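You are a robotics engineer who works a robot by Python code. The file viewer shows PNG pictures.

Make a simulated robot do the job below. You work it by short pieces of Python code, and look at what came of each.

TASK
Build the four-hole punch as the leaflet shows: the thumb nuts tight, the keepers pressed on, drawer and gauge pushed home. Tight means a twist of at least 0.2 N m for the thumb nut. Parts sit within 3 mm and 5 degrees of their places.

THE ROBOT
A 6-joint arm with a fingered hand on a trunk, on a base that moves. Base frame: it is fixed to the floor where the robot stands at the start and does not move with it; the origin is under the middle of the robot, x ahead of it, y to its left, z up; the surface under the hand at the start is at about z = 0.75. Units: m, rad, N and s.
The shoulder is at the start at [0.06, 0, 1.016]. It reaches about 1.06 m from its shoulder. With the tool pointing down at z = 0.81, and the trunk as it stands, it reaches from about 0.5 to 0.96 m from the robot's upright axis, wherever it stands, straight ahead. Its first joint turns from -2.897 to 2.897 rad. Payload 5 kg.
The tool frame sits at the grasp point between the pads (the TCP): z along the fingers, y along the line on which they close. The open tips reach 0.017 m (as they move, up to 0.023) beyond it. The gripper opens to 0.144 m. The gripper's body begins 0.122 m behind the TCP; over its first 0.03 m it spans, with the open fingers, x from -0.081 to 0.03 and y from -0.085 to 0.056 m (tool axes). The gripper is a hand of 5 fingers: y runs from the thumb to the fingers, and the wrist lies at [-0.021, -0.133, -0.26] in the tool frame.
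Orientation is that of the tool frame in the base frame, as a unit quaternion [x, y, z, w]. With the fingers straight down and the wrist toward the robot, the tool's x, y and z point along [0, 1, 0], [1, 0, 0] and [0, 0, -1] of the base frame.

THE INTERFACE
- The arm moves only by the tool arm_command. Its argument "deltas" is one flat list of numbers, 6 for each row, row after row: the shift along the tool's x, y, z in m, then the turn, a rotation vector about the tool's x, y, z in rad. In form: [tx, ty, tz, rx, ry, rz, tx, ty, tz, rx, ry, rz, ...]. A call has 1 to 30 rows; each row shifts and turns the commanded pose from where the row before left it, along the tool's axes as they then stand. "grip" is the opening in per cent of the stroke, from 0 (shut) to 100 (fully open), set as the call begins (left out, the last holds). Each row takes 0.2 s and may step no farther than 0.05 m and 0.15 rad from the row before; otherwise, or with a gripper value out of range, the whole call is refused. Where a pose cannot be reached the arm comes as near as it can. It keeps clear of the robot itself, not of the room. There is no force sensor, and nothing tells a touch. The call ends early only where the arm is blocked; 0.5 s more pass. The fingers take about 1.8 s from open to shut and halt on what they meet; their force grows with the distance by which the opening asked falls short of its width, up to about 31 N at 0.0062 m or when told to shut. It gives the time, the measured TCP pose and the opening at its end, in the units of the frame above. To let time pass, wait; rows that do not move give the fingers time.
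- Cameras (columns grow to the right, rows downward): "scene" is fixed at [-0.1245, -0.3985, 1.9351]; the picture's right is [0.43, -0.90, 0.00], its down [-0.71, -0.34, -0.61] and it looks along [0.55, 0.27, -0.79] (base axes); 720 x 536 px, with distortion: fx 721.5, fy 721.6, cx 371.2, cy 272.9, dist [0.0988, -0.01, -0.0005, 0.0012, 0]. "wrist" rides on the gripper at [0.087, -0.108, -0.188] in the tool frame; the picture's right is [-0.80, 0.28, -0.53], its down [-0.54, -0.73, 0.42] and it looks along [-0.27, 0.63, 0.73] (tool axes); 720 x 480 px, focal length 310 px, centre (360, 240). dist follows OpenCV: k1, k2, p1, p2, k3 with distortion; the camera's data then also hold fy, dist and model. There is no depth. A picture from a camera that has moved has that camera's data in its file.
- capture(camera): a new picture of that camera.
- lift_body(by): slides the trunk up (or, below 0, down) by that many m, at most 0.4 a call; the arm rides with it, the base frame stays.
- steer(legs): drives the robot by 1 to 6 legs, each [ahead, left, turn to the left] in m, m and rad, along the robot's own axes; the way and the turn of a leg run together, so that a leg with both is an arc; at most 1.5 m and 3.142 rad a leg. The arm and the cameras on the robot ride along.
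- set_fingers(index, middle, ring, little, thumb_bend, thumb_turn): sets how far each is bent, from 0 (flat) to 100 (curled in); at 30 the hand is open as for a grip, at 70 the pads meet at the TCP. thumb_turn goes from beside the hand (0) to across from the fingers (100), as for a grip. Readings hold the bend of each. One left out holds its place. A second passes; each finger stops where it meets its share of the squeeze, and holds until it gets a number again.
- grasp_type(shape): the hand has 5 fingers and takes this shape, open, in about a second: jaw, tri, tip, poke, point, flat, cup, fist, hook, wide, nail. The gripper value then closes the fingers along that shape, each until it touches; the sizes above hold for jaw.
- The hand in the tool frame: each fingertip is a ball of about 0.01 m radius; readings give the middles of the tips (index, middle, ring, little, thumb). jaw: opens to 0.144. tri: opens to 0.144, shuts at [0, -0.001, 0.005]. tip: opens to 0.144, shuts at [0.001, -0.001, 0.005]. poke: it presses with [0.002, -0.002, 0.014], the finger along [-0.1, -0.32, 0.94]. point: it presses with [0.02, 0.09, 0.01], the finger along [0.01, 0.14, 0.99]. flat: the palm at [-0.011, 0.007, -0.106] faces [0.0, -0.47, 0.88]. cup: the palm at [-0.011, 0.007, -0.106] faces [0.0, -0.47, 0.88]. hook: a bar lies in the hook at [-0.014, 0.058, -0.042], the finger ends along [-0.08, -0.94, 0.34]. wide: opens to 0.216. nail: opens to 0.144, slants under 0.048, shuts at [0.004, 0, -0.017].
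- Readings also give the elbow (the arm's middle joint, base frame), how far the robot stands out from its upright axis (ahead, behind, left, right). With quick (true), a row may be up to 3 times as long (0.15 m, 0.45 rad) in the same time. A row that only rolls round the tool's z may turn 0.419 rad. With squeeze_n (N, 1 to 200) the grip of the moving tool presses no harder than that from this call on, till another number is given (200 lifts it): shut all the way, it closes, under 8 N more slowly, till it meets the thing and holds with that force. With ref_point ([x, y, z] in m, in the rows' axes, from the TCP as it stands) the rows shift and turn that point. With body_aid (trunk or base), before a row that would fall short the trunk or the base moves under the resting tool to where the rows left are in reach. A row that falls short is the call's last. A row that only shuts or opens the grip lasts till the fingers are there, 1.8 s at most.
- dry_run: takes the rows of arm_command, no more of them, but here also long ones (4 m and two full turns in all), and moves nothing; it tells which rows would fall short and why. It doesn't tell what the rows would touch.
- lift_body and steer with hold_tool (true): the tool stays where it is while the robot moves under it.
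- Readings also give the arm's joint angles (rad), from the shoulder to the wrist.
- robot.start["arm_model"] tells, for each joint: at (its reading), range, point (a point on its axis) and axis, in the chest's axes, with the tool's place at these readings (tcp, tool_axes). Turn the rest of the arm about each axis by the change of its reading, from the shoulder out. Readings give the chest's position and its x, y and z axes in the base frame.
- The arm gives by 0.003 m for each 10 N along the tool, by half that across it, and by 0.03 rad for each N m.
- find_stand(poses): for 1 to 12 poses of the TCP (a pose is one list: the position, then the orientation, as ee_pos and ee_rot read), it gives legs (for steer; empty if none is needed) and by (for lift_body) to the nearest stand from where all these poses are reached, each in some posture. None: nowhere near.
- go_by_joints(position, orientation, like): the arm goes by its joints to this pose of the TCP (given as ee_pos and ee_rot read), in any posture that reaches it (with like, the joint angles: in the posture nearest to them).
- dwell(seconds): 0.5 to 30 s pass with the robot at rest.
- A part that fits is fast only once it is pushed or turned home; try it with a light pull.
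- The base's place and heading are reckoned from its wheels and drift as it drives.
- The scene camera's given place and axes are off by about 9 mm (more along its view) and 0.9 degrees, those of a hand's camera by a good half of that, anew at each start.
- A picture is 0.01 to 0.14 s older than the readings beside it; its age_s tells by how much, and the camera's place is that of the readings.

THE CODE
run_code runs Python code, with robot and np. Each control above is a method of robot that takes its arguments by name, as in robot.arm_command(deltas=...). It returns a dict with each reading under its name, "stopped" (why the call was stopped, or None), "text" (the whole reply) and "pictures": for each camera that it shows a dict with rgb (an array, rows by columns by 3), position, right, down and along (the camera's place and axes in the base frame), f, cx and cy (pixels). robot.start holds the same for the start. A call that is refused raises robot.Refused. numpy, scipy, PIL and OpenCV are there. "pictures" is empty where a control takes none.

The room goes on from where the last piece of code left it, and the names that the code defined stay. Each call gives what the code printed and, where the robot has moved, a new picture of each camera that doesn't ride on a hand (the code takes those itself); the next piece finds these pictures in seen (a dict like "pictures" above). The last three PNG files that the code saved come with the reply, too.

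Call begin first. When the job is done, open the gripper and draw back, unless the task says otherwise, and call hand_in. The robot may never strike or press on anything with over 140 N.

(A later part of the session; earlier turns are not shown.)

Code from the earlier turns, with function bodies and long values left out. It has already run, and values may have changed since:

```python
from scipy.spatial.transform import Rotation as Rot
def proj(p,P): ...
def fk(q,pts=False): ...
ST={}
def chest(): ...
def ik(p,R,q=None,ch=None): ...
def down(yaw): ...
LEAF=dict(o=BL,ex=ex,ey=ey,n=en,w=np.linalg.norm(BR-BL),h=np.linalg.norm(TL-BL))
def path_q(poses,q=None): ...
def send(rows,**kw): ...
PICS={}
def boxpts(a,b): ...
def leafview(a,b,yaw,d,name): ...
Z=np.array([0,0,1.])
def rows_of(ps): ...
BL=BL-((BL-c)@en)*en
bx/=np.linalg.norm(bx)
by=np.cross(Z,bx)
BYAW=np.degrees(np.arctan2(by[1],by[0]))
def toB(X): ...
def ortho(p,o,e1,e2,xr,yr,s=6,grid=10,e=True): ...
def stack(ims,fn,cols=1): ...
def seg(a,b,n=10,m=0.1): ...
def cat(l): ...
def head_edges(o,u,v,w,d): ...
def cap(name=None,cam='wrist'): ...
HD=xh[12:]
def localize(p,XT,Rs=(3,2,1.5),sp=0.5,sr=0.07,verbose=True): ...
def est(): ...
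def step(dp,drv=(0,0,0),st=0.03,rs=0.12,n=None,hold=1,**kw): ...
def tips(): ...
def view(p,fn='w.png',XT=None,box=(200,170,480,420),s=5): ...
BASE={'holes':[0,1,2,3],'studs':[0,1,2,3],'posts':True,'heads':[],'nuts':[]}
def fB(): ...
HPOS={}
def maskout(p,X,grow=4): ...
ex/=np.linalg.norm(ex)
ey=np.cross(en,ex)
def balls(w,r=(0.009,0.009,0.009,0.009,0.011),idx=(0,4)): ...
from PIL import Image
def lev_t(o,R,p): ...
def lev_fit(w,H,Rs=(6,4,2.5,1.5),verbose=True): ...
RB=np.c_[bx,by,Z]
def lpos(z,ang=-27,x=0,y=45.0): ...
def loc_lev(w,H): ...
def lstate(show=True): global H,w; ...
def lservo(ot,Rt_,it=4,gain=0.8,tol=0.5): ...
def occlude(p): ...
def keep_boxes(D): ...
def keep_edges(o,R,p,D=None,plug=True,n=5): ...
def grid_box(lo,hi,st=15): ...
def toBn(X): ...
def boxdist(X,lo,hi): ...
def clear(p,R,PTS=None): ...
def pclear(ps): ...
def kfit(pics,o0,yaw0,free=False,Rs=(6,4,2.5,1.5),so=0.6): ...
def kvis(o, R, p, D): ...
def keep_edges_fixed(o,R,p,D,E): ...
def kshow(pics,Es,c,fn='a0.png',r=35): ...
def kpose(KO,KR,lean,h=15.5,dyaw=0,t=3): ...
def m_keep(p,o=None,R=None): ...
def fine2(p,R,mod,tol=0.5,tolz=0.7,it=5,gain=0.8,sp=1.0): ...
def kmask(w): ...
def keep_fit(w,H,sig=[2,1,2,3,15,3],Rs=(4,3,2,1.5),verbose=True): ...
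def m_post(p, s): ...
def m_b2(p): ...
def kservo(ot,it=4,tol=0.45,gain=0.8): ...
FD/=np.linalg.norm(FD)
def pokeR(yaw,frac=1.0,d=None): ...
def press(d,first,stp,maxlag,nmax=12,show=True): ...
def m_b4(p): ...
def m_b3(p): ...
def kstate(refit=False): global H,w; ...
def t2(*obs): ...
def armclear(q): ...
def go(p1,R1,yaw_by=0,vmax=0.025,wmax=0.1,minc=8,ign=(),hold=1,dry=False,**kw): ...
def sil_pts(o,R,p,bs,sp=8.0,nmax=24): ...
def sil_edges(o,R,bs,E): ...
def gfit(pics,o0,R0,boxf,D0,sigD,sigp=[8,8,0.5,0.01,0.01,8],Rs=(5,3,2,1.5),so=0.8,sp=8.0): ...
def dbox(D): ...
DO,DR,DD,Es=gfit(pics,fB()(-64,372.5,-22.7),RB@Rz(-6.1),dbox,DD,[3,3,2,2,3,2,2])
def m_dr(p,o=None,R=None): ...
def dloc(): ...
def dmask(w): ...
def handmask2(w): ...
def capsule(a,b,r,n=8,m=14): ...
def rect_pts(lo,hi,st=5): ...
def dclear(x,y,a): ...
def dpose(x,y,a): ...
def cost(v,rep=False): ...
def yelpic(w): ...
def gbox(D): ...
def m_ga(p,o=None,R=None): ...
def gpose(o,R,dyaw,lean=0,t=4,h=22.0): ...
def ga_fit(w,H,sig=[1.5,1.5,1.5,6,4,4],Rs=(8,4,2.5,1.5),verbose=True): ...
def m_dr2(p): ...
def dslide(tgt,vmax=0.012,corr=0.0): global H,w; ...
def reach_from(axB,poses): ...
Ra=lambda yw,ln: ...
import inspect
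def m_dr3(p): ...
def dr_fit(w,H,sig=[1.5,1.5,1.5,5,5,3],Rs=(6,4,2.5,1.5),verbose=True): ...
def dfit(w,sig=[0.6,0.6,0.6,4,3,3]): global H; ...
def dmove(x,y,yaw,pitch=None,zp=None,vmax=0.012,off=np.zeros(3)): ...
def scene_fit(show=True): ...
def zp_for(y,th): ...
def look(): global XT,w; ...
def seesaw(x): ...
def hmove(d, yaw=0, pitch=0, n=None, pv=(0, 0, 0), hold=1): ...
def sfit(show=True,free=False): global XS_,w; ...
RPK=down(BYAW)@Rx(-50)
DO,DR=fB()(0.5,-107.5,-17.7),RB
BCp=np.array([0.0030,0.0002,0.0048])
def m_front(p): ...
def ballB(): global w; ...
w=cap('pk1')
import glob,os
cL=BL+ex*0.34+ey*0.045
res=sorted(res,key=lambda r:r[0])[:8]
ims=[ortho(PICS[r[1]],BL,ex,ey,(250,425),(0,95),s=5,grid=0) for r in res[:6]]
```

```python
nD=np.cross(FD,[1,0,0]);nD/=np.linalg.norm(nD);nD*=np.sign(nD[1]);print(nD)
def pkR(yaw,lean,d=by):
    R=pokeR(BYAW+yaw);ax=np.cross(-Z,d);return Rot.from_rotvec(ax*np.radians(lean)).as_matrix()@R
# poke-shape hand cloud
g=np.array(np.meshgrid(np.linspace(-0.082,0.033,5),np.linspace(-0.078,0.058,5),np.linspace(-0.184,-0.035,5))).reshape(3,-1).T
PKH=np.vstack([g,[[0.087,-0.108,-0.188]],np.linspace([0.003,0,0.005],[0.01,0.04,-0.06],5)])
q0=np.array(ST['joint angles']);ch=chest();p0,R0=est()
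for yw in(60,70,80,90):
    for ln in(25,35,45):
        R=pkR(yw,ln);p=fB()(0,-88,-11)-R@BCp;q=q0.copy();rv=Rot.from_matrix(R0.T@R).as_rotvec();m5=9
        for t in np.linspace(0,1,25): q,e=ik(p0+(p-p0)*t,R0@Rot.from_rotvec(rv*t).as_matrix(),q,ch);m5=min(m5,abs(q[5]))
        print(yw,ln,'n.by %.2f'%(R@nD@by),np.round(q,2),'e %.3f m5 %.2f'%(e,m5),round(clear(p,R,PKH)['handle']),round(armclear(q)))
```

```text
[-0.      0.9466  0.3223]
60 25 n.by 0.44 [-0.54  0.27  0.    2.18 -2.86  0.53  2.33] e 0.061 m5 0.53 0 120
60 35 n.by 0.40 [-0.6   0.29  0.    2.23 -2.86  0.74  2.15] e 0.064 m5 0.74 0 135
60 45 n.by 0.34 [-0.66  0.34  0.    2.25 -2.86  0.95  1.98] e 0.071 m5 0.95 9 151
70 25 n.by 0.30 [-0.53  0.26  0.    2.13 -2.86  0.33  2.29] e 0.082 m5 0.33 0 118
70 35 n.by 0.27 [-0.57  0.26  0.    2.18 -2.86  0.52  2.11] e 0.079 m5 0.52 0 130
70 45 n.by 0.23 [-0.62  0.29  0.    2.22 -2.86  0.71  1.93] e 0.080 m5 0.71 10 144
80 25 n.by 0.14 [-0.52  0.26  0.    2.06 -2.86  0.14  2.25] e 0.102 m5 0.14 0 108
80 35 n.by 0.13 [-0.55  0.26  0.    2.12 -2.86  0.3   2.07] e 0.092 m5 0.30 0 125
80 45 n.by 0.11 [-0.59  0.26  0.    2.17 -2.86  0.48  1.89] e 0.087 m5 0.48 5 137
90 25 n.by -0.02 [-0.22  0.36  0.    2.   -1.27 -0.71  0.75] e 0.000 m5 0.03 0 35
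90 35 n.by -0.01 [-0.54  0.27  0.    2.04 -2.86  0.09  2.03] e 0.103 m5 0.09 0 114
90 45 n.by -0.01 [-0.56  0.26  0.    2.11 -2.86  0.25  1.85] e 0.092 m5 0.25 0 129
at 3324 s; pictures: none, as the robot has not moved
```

```python
pk=fB()(0,-72.5,8.0)-RPK@BCp
print(clear(pk,RPK,PKH))
go(pk+Z*0.006-by*0.01,RPK,minc=5);w=fine2(pk,RPK,m_front,tol=0.8,tolz=0.6,it=0)
go(pk-Z*0.001,RPK,minc=5);ballB()
cmd=press(-Z,3,1,1.3,nmax=5)
b=ballB();view(w,'w.png',balls(w,idx=(0,)),box=(230,220,400,360),s=8)
```

```text
{'wall': np.float64(562.8354250560494), 'leaf': np.float64(502.4514309220353), 'stand': np.float64(499.43244188956896), 'handle': np.float64(23.835425056049402), 'table': np.float64(-3.321728586379823)}
go n 3 e 0.0000 dq 0.04 q5 1.63 {'wall': 550, 'leaf': 522, 'stand': 519, 'handle': 26, 'table': 4, 'arm': 161}
Traceback (most recent call last):
  File "code340", line 3, in <module>
    go(pk+Z*0.006-by*0.01,RPK,minc=5);w=fine2(pk,RPK,m_front,tol=0.8,tolz=0.6,it=0)
    ~~^^^^^^^^^^^^^^^^^^^^^^^^^^^^^^^
  File "code261", line 14, in go
    assert e<1e-3 and dq<0.4 and all(v>=minc for k,v in c.items() if k not in ign)
           ^^^^^^^^^^^^^^^^^^^^^^^^^^^^^^^^^^^^^^^^^^^^^^^^^^^^^^^^^^^^^^^^^^^^^^^
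AssertionError
at 3324 s; pictures: none, as the robot has not moved
```

```python
go(pk+Z*0.006-by*0.01,RPK,ign=('table',))
go(pk-Z*0.001,RPK,ign=('table',));ballB()
cmd=press(-Z,3,1,1.3,nmax=5)
b=ballB();view(w,'w.png',balls(w,idx=(0,)),box=(230,220,400,360),s=8)
```

```text
go n 3 e 0.0000 dq 0.04 q5 1.63 {'wall': 550, 'leaf': 522, 'stand': 519, 'handle': 26, 'table': 4, 'arm': 161}
go n 2 e 0.0000 dq 0.01 q5 1.62 {'wall': 540, 'leaf': 514, 'stand': 512, 'handle': 22, 'table': -3, 'arm': 148}
ball [  0.9 -73.2   8. ] tip [3.1, 1.2, 4.5]
cmd 3.0 moved 1.5 lag 1.5 lat [0.9 0.9 0. ] tip [3.1 1.2 4.5] None
ball [  1.  -72.6   5.8] tip [3.1, 1.2, 4.5]
at 3327 s; pictures: scene, w.png
```

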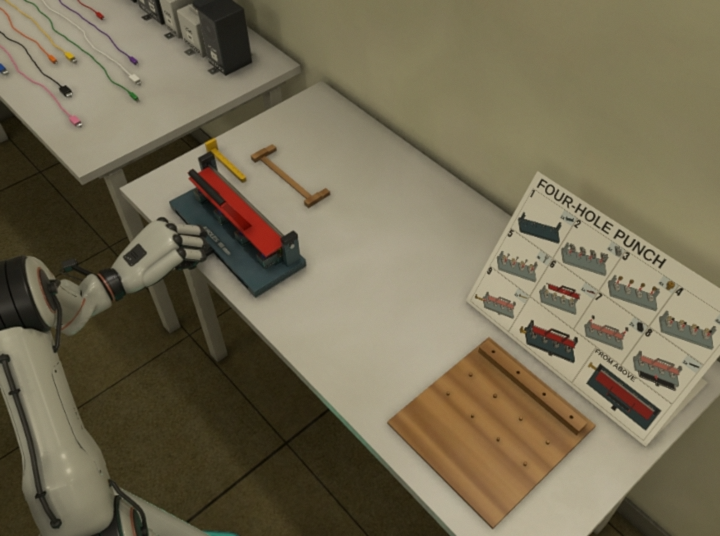

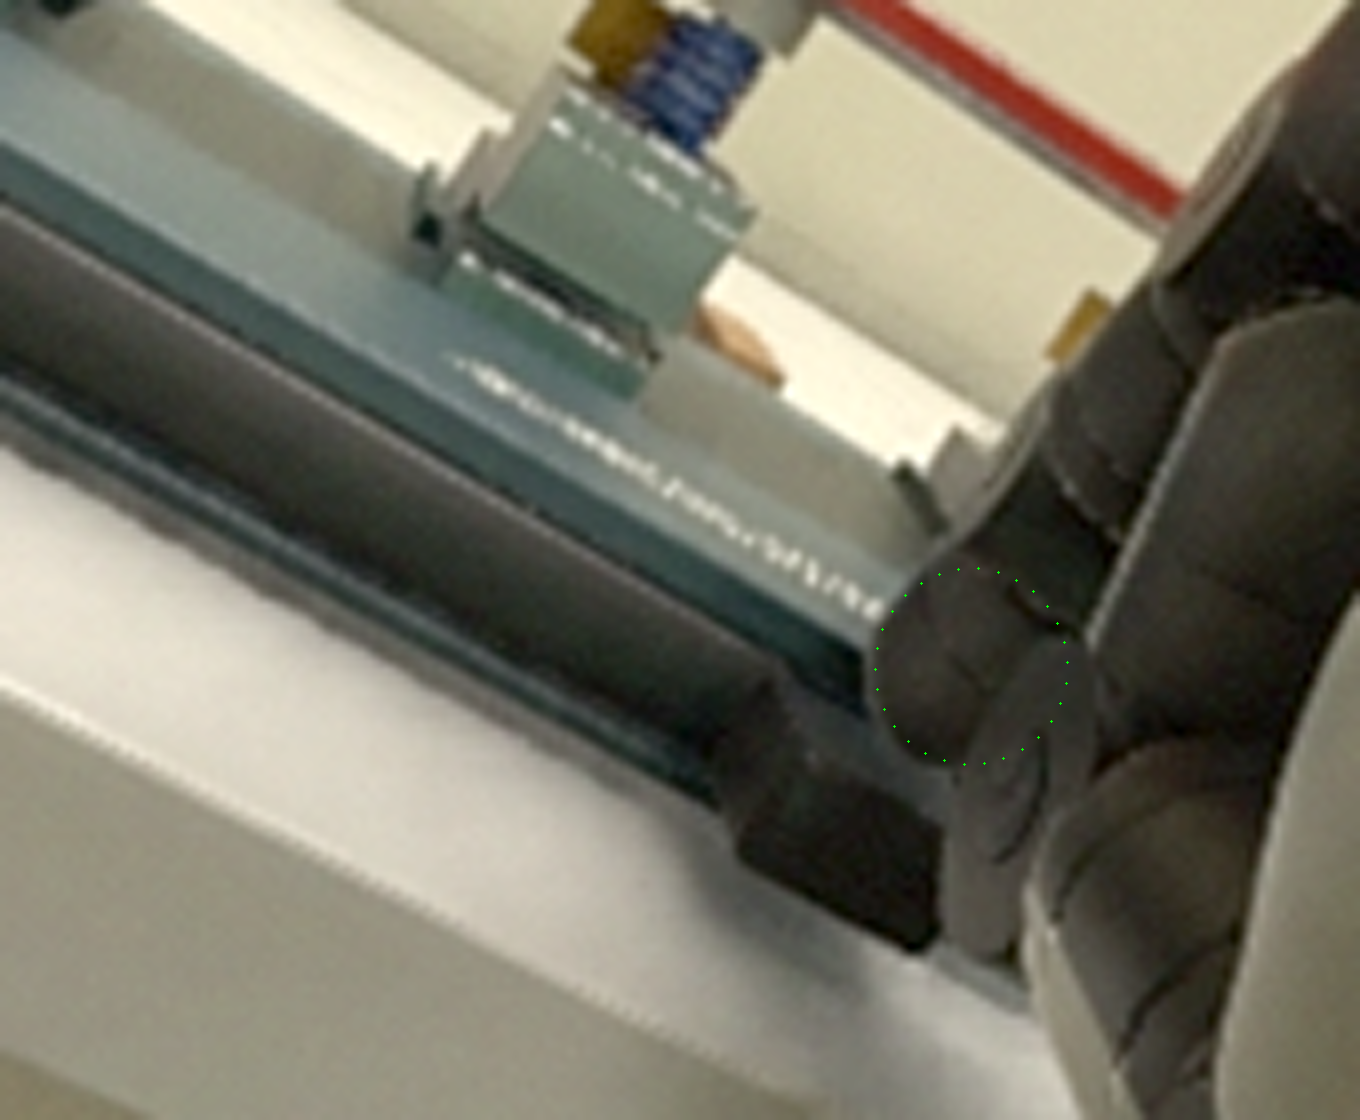

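```python
wA=w
for i in range(3):
    step(-Z*0.001,st=0.001,hold=2);b=ballB()
wB=w
step(-by*0.006,st=0.0015,hold=1);b=ballB();wC=w
ims=[ortho(p,fB()(0,-60,0),bx,Z,(-150,20),(-30,10),s=10,grid=10) for p in(wA,wB,wC)];stack(ims,'w.png',1)
```

```text
ball [  1.  -73.    4.3] tip [3.1, 1.2, 4.5]
ball [  1.1 -73.    4.3] tip [3.1, 1.2, 4.5]
ball [  0.9 -73.8   3.3] tip [3.1, 1.2, 4.5]
ball [  1. -80.   3.] tip [2.7, 0.8, 5.3]
at 3330 s; pictures: scene, w.png
```

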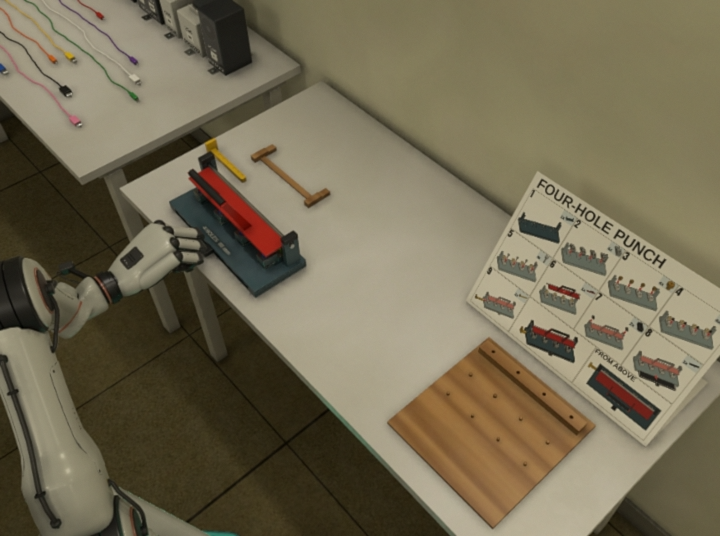

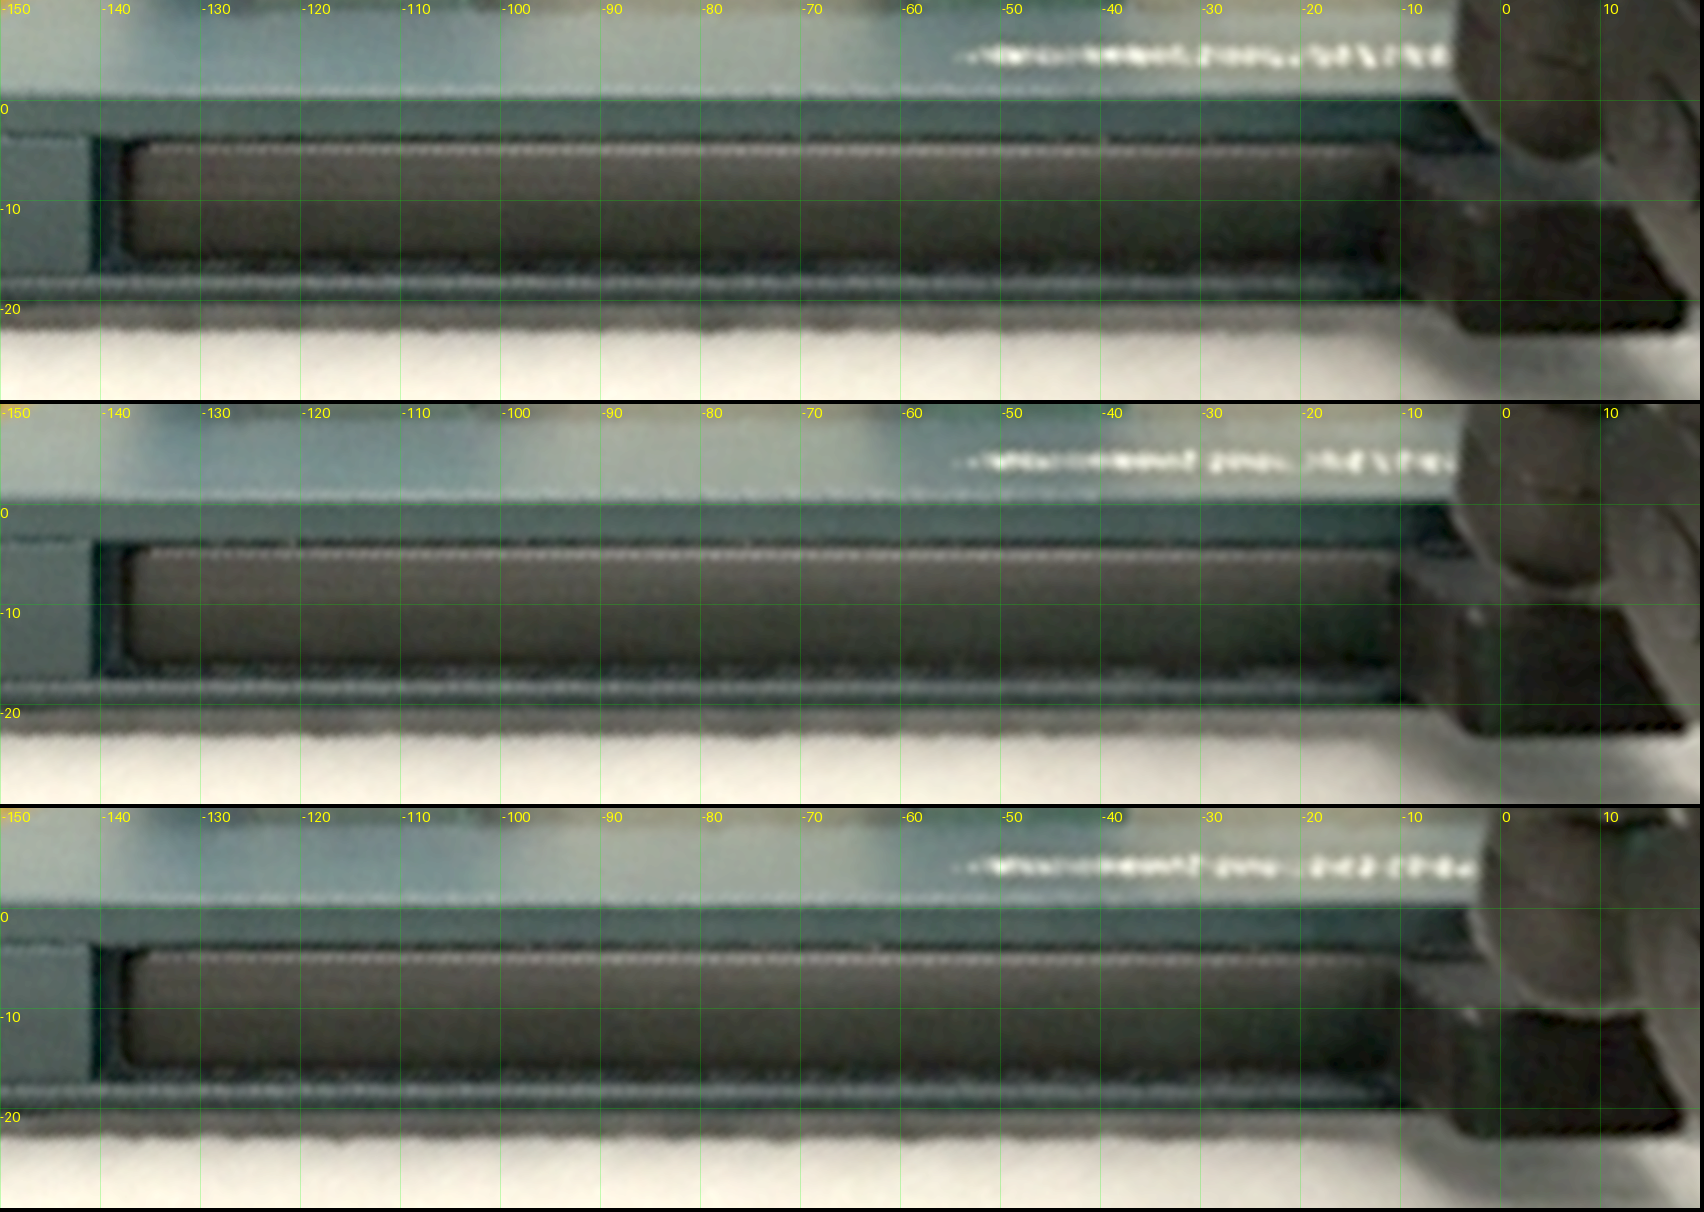

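```python
step(Z*0.002,st=0.002,hold=0);step(by*0.008,st=0.003);step(-Z*0.002,st=0.002);b=ballB()
for i in range(2):
    step(-Z*0.001,st=0.001,hold=2);b=ballB()
wB=w
step(-by*0.0065,st=0.0015,hold=1);b=ballB();wC=w
ims=[ortho(p,fB()(0,-60,0),bx,Z,(-150,20),(-30,10),s=10,grid=10) for p in(wA,wB,wC)];stack(ims,'w.png',1)
```

```text
ball [  1.4 -71.3   3.5] tip [2.7, 0.8, 5.3]
ball [  1.4 -72.    2.9] tip [3.3, 2.0, 5.1]
ball [  1.5 -72.    1.8] tip [3.6, 0.5, 3.7]
ball [  2.  -77.6   0.9] tip [3.1, 0.7, 4.1]
at 3336 s; pictures: scene, w.png
```

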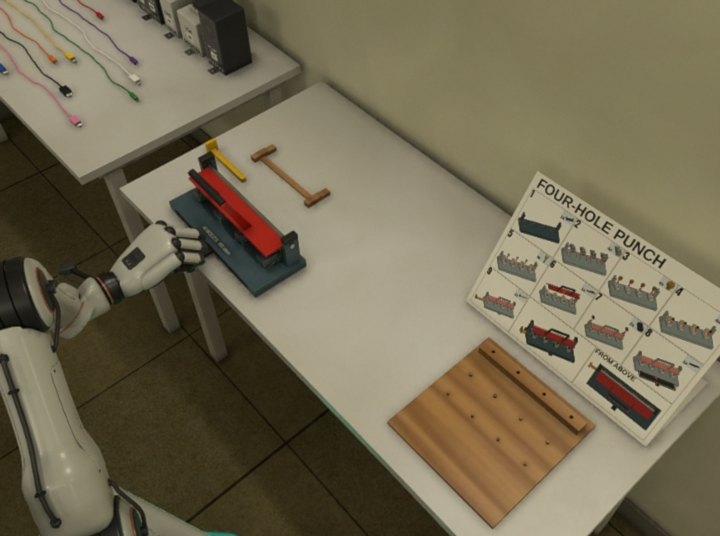

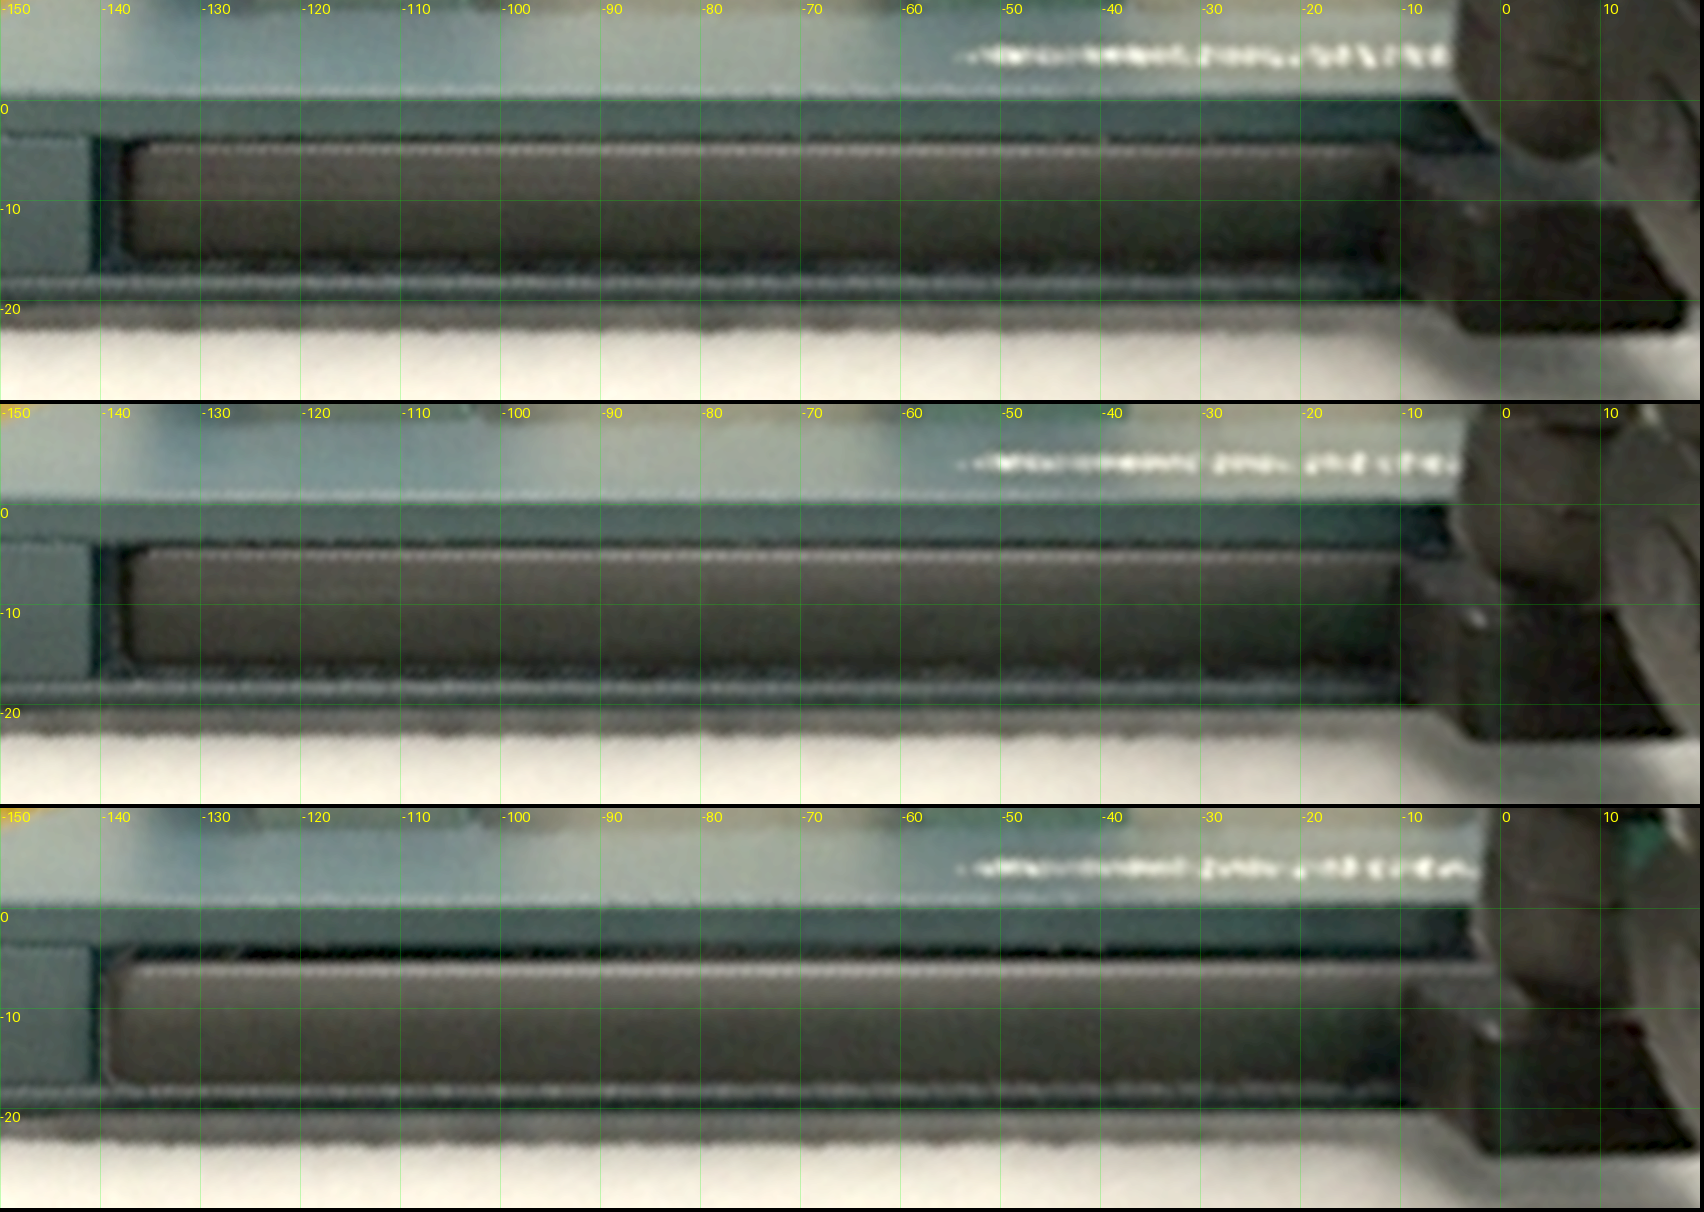

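```python
step(Z*0.012,st=0.004,hold=0);step(-by*0.06+Z*0.03,st=0.015)
go(fB()(60,-200,80),down(BYAW),ign=())
go(fB()(60,-200,80),down(BYAW+80),yaw_by=80)
print(np.round(ST['joint angles'],2))
ch=chest()
for yw,ln in[(70,45),(75,50),(80,45),(80,55),(90,55),(75,60)]:
    R=pkR(yw,ln);print(yw,ln,'n.by %.2f'%(R@nD@by))
    for pB in[(60,-200,80),(0,-115,-11),(0,-82,-11)]:
        p=fB()(*pB)-R@BCp;q,e=ik(p,R,np.array([-0.6,0.26,0,2.2,0.3,-0.5,-1.2]),ch)
        print('   ',np.round(q,2),'e %.3f'%e,round(clear(p,R,PKH)['handle']),round(clear(p,R,PKH)['table']),round(armclear(q)))
```

```text
go n 14 e 0.0000 dq 0.14 q5 1.11 {'wall': 606, 'leaf': 540, 'stand': 533, 'handle': 67, 'table': 31, 'arm': 220}
go n 22 e 0.0000 dq 0.27 q5 0.50 {'wall': 599, 'leaf': 528, 'stand': 519, 'handle': 60, 'table': 88, 'arm': 157}
[-0.35  0.03  0.    2.02  0.46  0.76 -1.27]
70 45 n.by 0.23
    [-0.55 -0.16  0.    2.57  0.15 -0.65 -0.48] e 0.019 124 75 223
    [-0.46  0.32  0.    2.36  0.14 -1.02 -0.32] e 0.000 37 -16 120
    [-0.39  0.36  0.    2.29  0.04 -0.99 -0.29] e 0.000 4 -16 88
75 50 n.by 0.16
    [-0.54 -0.16  0.    2.57  0.07 -0.65 -0.54] e 0.019 130 76 222
    [-0.45  0.33  0.    2.36  0.09 -1.01 -0.41] e 0.000 40 -15 120
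    [-0.39  0.36  0.    2.29 -0.01 -0.99 -0.38] e 0.000 8 -15 88
80 45 n.by 0.11
    [-0.47 -0.2   0.    2.57 -0.28 -0.54 -0.28] e 0.000 121 84 221
    [-0.4   0.28  0.    2.31 -0.18 -0.81 -0.3 ] e 0.000 29 -7 104
    [-0.34  0.33  0.    2.24 -0.28 -0.8  -0.24] e 0.000 0 -7 72
80 55 n.by 0.09
    [-0.54 -0.16  0.    2.57  0.02 -0.63 -0.62] e 0.019 135 78 223
    [-0.45  0.32  0.    2.36  0.05 -1.   -0.52] e 0.000 41 -13 121
    [-0.39  0.36  0.    2.29 -0.05 -0.98 -0.48] e 0.000 9 -13 89
90 55 n.by -0.01
    [-0.49 -0.21  0.    2.56 -0.35 -0.49 -0.47] e 0.000 130 90 225
    [-0.42  0.27  0.    2.3  -0.24 -0.76 -0.52] e 0.000 34 -1 109
    [-0.36  0.32  0.    2.23 -0.34 -0.75 -0.45] e 0.000 2 -1 77
75 60 n.by 0.12
    [-0.62 -0.07  0.    2.57  0.32 -0.84 -0.77] e 0.035 146 68 225
    [-0.49  0.39  0.    2.38  0.26 -1.24 -0.55] e 0.000 51 -23 119
    [-0.42  0.43  0.    2.32  0.17 -1.21 -0.52] e 0.000 21 -23 93
at 3346 s; pictures: scene
```

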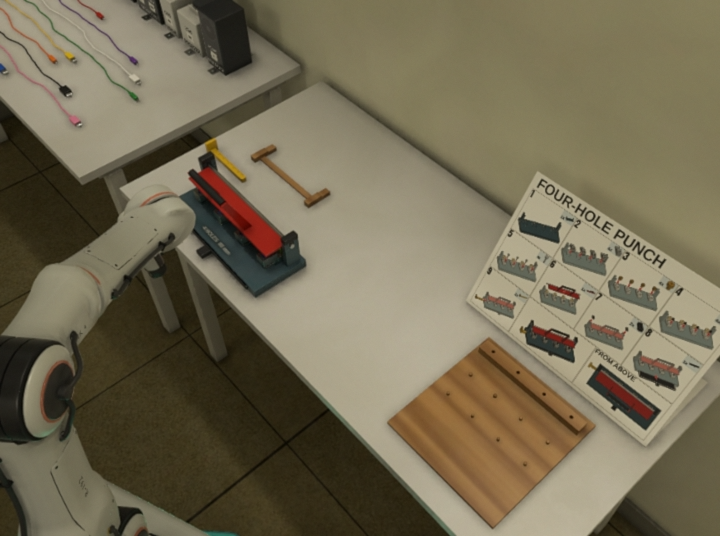

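```python
RPK2=pkR(80,58);ch=chest();c,C=ch
pT=fB()(0,-160,50)-RPK2@BCp;qT,e=ik(pT,RPK2,np.array([-0.6,0.26,0,2.2,0.1,-0.8,-0.6]),ch);print(np.round(qT,2),e)
q0=np.array(ST['joint angles'])
r=fk(q0);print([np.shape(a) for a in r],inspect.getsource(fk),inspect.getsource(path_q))
X=toBn(fB()(0,-88,-11)-RPK2@BCp+PKH@RPK2.T);print(np.round(X[X[:,2]<-15]))
```

```text
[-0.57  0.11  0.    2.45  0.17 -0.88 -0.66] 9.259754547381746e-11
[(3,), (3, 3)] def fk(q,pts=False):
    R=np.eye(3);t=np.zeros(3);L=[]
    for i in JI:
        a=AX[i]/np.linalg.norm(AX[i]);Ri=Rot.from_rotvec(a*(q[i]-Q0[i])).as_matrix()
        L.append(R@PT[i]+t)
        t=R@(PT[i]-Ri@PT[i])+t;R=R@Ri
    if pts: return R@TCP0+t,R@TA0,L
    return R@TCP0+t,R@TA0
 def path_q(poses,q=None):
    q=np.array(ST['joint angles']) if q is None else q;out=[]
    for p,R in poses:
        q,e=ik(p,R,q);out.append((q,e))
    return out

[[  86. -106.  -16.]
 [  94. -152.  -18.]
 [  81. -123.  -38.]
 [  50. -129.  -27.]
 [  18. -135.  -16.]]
at 3346 s; pictures: none, as the robot has not moved
```

```python
def jpath(qT,n):
    c,C=chest();q0=np.array(ST['joint angles']);ps=[];qs=[]
    for t in np.linspace(0,1,n+1):
        s=0.5-0.5*np.cos(np.pi*t);q=q0+(qT-q0)*s;p,R=fk(q);ps.append((c+C@p,C@R));qs.append(q)
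    return ps,qs
ps,qs=jpath(qT,22)
print('start mismatch',np.round((ps[0][0]-est()[0])*1e3,1),np.round((ps[-1][0]-pT)*1e3,1))
cl=[clear(p,R,PKH) for p,R in ps];print({k:round(min(d[k] for d in cl)) for k in cl[0]},round(min(armclear(q) for q in qs)))
rows=rows_of(ps);print(max(np.linalg.norm(r[:3]) for r in rows),max(np.linalg.norm(r[3:]) for r in rows))
print(np.round([toB(p) for p,R in ps[::4]]))
d=robot.dry_run(deltas=[float(x) for r in rows for x in r]);print(d['text'][:600])
```

```text
start mismatch [ 0.3 -0.4  1.1] [ 0.  0. -0.]
{'wall': 556, 'leaf': 467, 'stand': 463, 'handle': 17, 'table': 41} 142
0.012897850785054456 0.07785970266200566
[[  61. -200.   81.]
 [  65. -183.   63.]
 [  70. -145.   33.]
 [  57. -117.   25.]
 [  27. -129.   39.]
 [   5. -157.   53.]]
every row is in reach
fingertips at the last pose, as now bent (base frame): [[0.537, 0.38, 0.822], [0.484, 0.371, 0.871], [0.484, 0.358, 0.894], [0.486, 0.349, 0.912], [0.48, 0.38, 0.851]]
at 3346 s; pictures: scene
```

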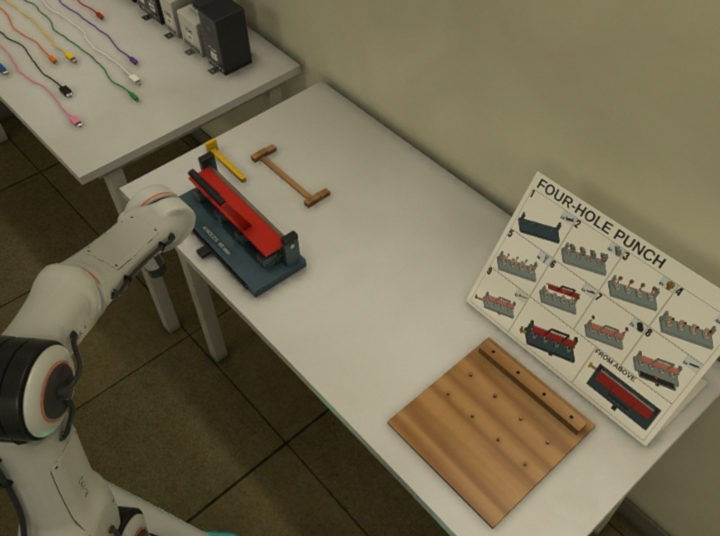

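```python
def jpath(qT,n,bump=np.zeros(7)):
    c,C=chest();q0=np.array(ST['joint angles']);ps=[];qs=[]
    for t in np.linspace(0,1,n+1):
        s=0.5-0.5*np.cos(np.pi*t);q=q0+(qT-q0)*s+bump*4*s*(1-s);p,R=fk(q);ps.append((c+C@p,C@R));qs.append(q)
    return ps,qs
ps,qs=jpath(qT,22,np.array([-0.05,-0.12,0,0.1,0,0,0]))
cl=[clear(p,R,PKH) for p,R in ps];m={k:round(min(d[k] for d in cl)) for k in cl[0]};print(m,round(min(armclear(q) for q in qs)))
print(np.round([toB(p) for p,R in ps[::4]]))
assert m['handle']>40 and m['table']>30
send(rows_of(ps)+[np.zeros(6)]);print(np.round(ST['joint angles'],2),toB(est()[0]))
w=cap('cur');view(w,'w.png',cat([m_front(w),balls(w,idx=(0,))]),box=(0,0,720,480),s=2)
```

```text
{'wall': 600, 'leaf': 496, 'stand': 491, 'handle': 61, 'table': 46} 158
[[  61. -200.   81.]
 [  67. -197.   68.]
 [  76. -180.   45.]
 [  64. -159.   41.]
 [  31. -154.   49.]
 [   6. -161.   54.]]
[-0.56  0.11  0.    2.45  0.17 -0.88 -0.67] [   1.9813 -161.649    53.327 ]
at 3351 s; pictures: scene, w.png
```

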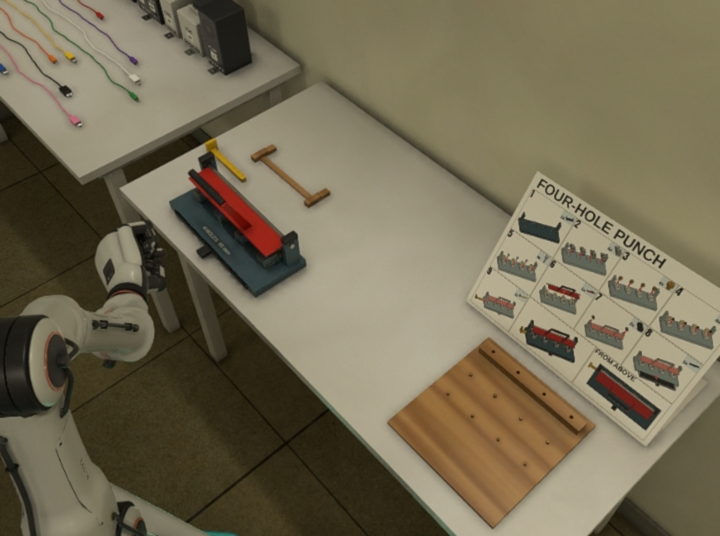

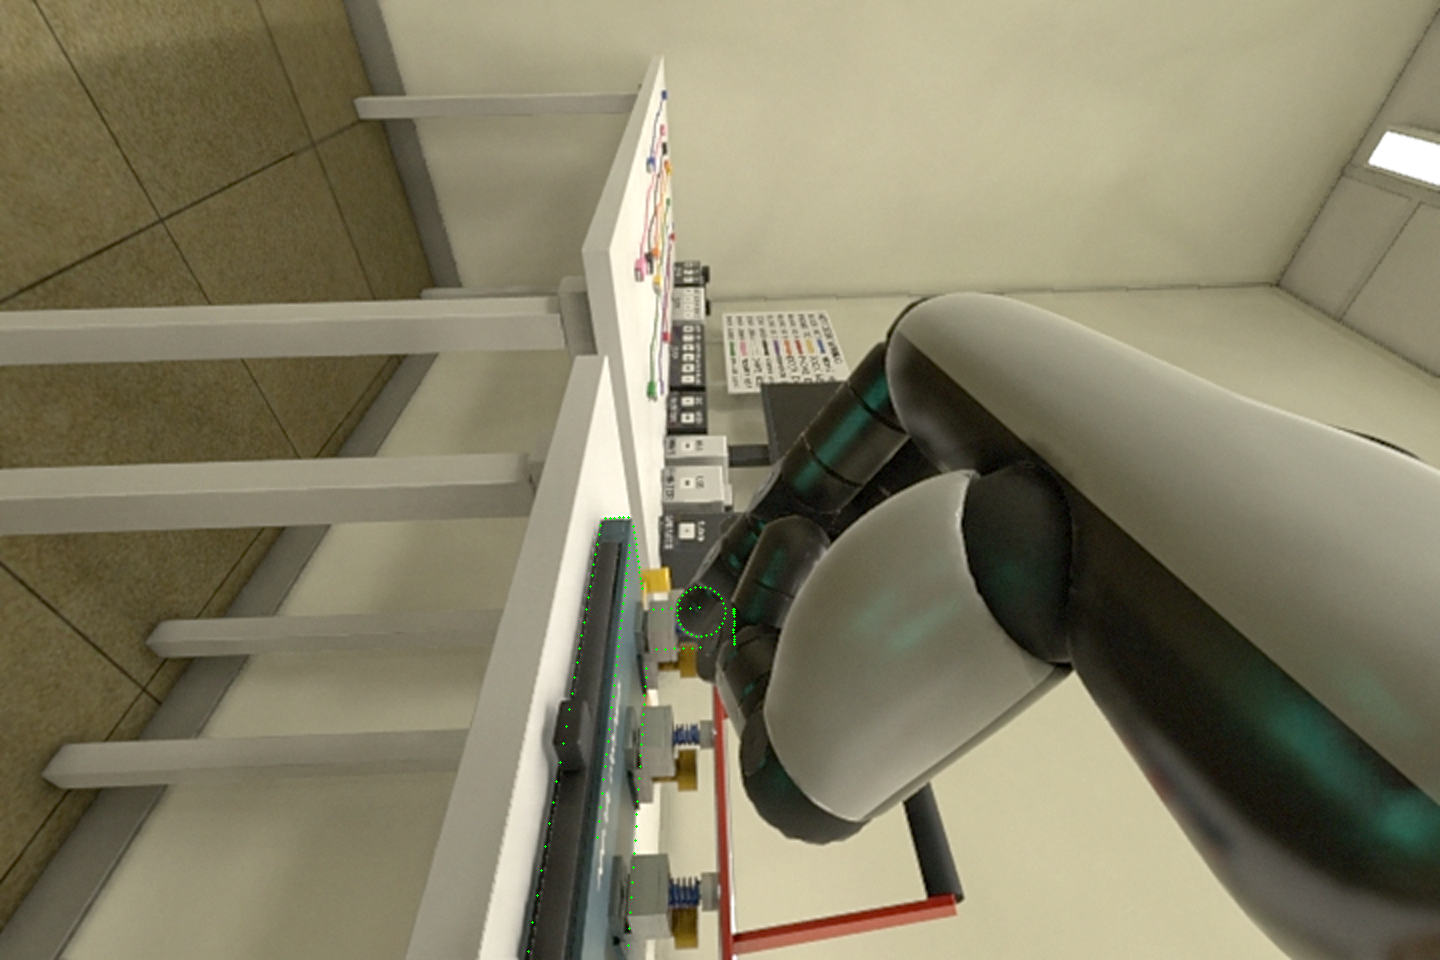

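```python
def m_front2(p):
    f=fB()
    maskout(p,f(0,0,0)+boxpts([-12,-90,-19],[12,-60,-4])*1e-3@RB.T,2)
    return cat([m_b3(p),seg(f(-160,-60,0.5),f(100,-60,0.5),40),seg(f(-165,-60,-1),f(-165,-60,-20),6)]+[head_edges(*HPOS[k],HD) for k in BASE['heads']][:0])
pk=fB()(0.3,-113,-10.8)-RPK2@BCp
go(pk+Z*0.006-by*0.012,RPK2,ign=('table','handle'))
w=cap('cur');x=localize(w,m_front2(w),sp=1.5);print(np.round(x[:3]@RB,1),np.round(toB(w['Pt']+w['Rt']@BCp),1))
DO=fB()(0,-61,-17.5)
view(w,'w.png',cat([m_front2(w),sil_edges(DO,DR,dbox(DD),sil_pts(DO,DR,w,dbox(DD),sp=4)),balls(w,idx=(0,))]),box=(280,230,450,480),s=5)
```

```text
go n 4 e 0.0000 dq 0.07 q5 0.88 {'wall': 600, 'leaf': 525, 'stand': 522, 'handle': 67, 'table': -29, 'arm': 132}
[-1.77  1.43  1.57  0.   -0.05  0.  ] sd [1.08 0.69 0.1  0.04 0.04 0.07] n 92 med 0.17
[-0.6 -2.2  1.6] [   0.9 -126.3   -3.6]
at 3352 s; pictures: scene, w.png
```

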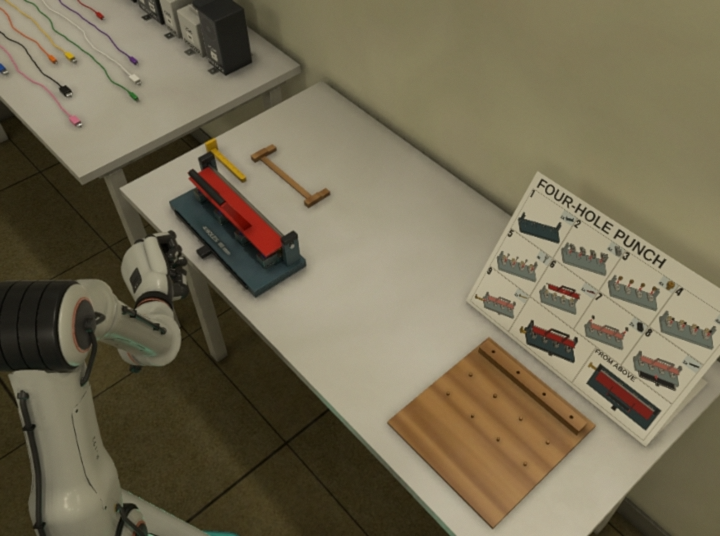

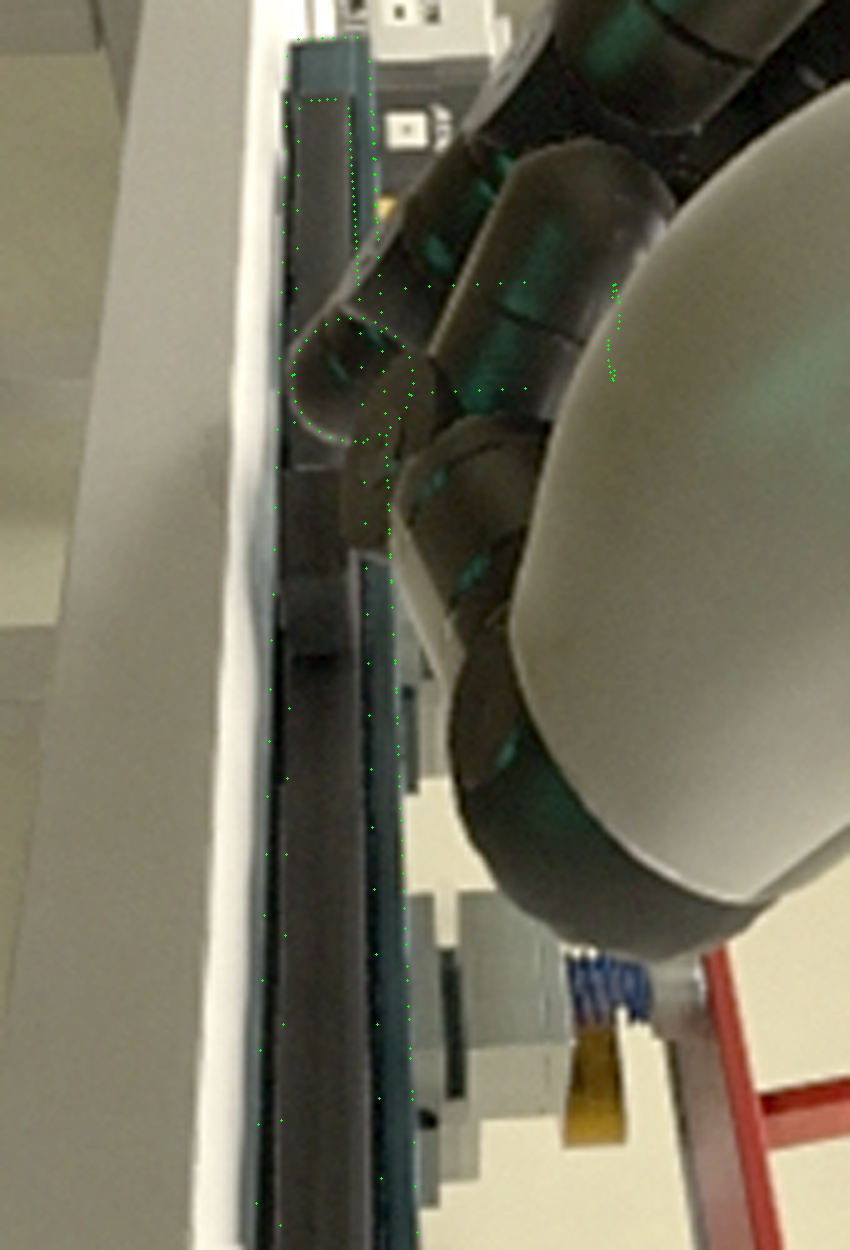

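```python
def ballB():
    global w
    w=cap('cur');x=localize(w,m_front2(w),sp=1.0,verbose=False);b=toB(w['Pt']+w['Rt']@BCp);print('ball',np.round(b,1),'est',np.round(toB(w['Pe']+w['Re']@BCp),1),'tip',tips()[0]);return b
b=ballB()
step(RB@np.array([0.3-b[0],8,-10.5-b[2]])*1e-3,st=0.004);b=ballB()
step(RB@np.array([0.3-b[0],-99-b[1],-10.5-b[2]])*1e-3,st=0.004);b=ballB()
cmd=press(by,5,2,7.0,nmax=8);b=ballB()
view(w,'w.png',cat([m_front2(w),balls(w,idx=(0,))]),box=(280,200,450,440),s=5)
```

```text
ball [   0.7 -125.7   -3.7] est [   1.5 -124.1   -5.2] tip [3.1, -1.1, 4.4]
ball [  -0.7 -117.8  -10.9] est [  -0.3 -117.3  -12. ] tip [3.1, -1.1, 4.4]
ball [ -0.1 -99.2 -10.6] est [  0.4 -98.6 -12.2] tip [3.1, -1.1, 4.4]
cmd 5.0 moved 5.4 lag -0.4 lat [-0.3 -0.  -0. ] tip [ 3.1 -1.1  4.4] None
cmd 7.0 moved 6.5 lag 0.5 lat [-0.3 -0.  -0.3] tip [ 3.1 -1.1  4.4] None
cmd 9.0 moved 6.8 lag 2.2 lat [ 1.2 -0.  -0.7] tip [2.8 0.  4.3] None
cmd 11.0 moved 6.9 lag 4.1 lat [-0.  -0.   0.6] tip [2.8 0.  4.3] None
cmd 13.0 moved 6.1 lag 6.9 lat [ 0.1 -0.   0.6] tip [2.8 0.  4.3] None
cmd 15.0 moved 6.4 lag 8.6 lat [ 0.8 -0.   0.8] tip [4.  0.2 4.1] None
ball [  1.1 -91.9 -11.1] est [  1.3 -91.8 -11.7] tip [4.0, 0.2, 4.1]
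at 3360 s; pictures: scene, w.png
```

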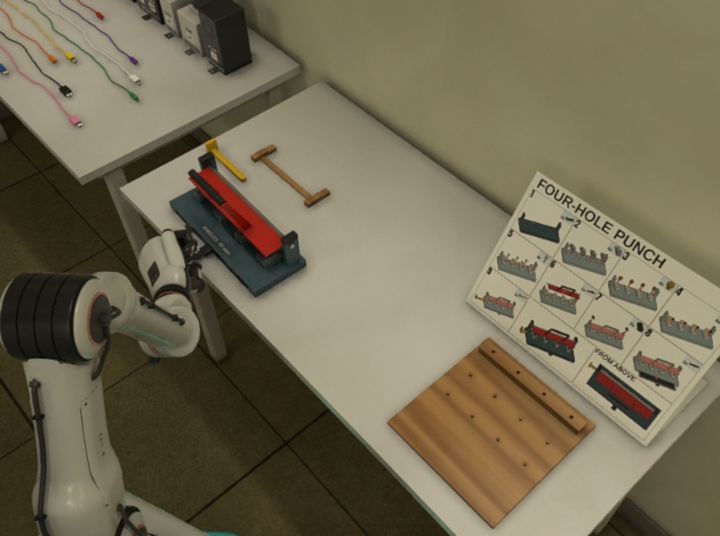

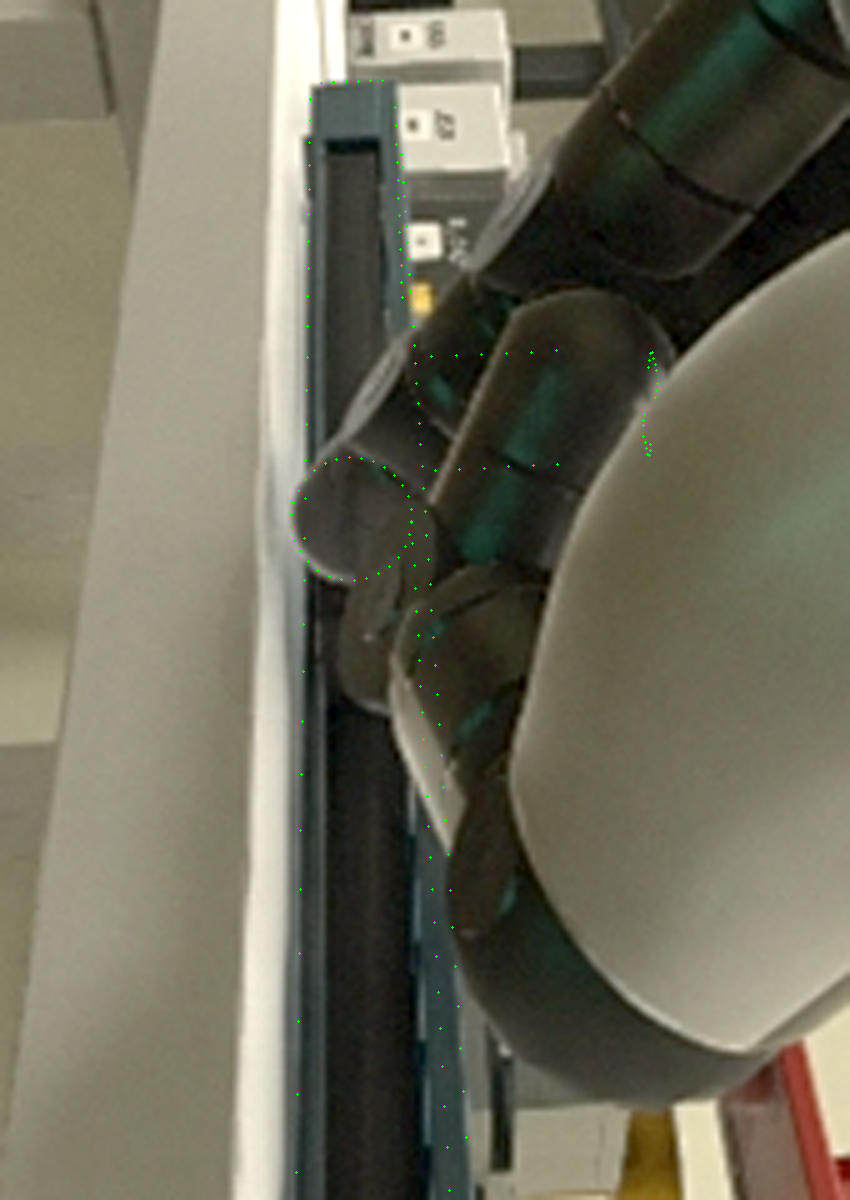

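```python
step(-by*0.016,st=0.004);b=ballB();wA=w
step(Z*0.019,st=0.005,hold=0)
b=ballB();step(RB@np.array([0-b[0],-74.5-b[1],7-b[2]])*1e-3,st=0.005);b=ballB();wA=w
print(clear(w['Pt'],w['Rt'],PKH))
cmd=press(-Z,2,1,1.6,nmax=7);b=ballB();wB=w
view(w,'w.png',cat([m_front2(w),balls(w,idx=(0,))]),box=(260,200,450,440),s=5)
```

```text
ball [ -0.1 -99.8 -10.2] est [ -0.2 -99.9 -11.1] tip [2.7, 2.4, 4.9]
ball [   0.3 -100.6    9.3] est [  -0.3 -100.9    8.7] tip [3.1, 0.7, 4.2]
ball [ -0.7 -73.7   6. ] est [ -0.3 -73.7   5.2] tip [3.1, 0.7, 4.2]
{'wall': np.float64(536.0489435990343), 'leaf': np.float64(473.3159486585777), 'stand': np.float64(470.6683278104263), 'handle': np.float64(5.08121690570498), 'table': np.float64(1.7507691194183863)}
cmd 2.0 moved 1.1 lag 0.9 lat [-0.5 -0.7  0. ] tip [3.1 0.7 4.2] None
cmd 3.0 moved 2.4 lag 0.6 lat [-0.4 -0.8  0. ] tip [3.1 0.7 4.2] None
cmd 4.0 moved 3.2 lag 0.8 lat [-0.2 -1.   0. ] tip [3.1 0.7 4.2] None
cmd 5.0 moved 4.2 lag 0.8 lat [-0.2 -1.   0. ] tip [3.1 0.7 4.2] None
cmd 6.0 moved 4.7 lag 1.3 lat [ 0.3 -0.5  0. ] tip [3.5 0.6 4.4] None
cmd 7.0 moved 4.7 lag 2.3 lat [ 0.5 -0.4  0. ] tip [2.6 1.5 5.2] None
ball [  0.3 -74.1   1.7] est [  0.3 -74.2   0.7] tip [2.6, 1.5, 5.2]
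at 3368 s; pictures: scene, w.png
```

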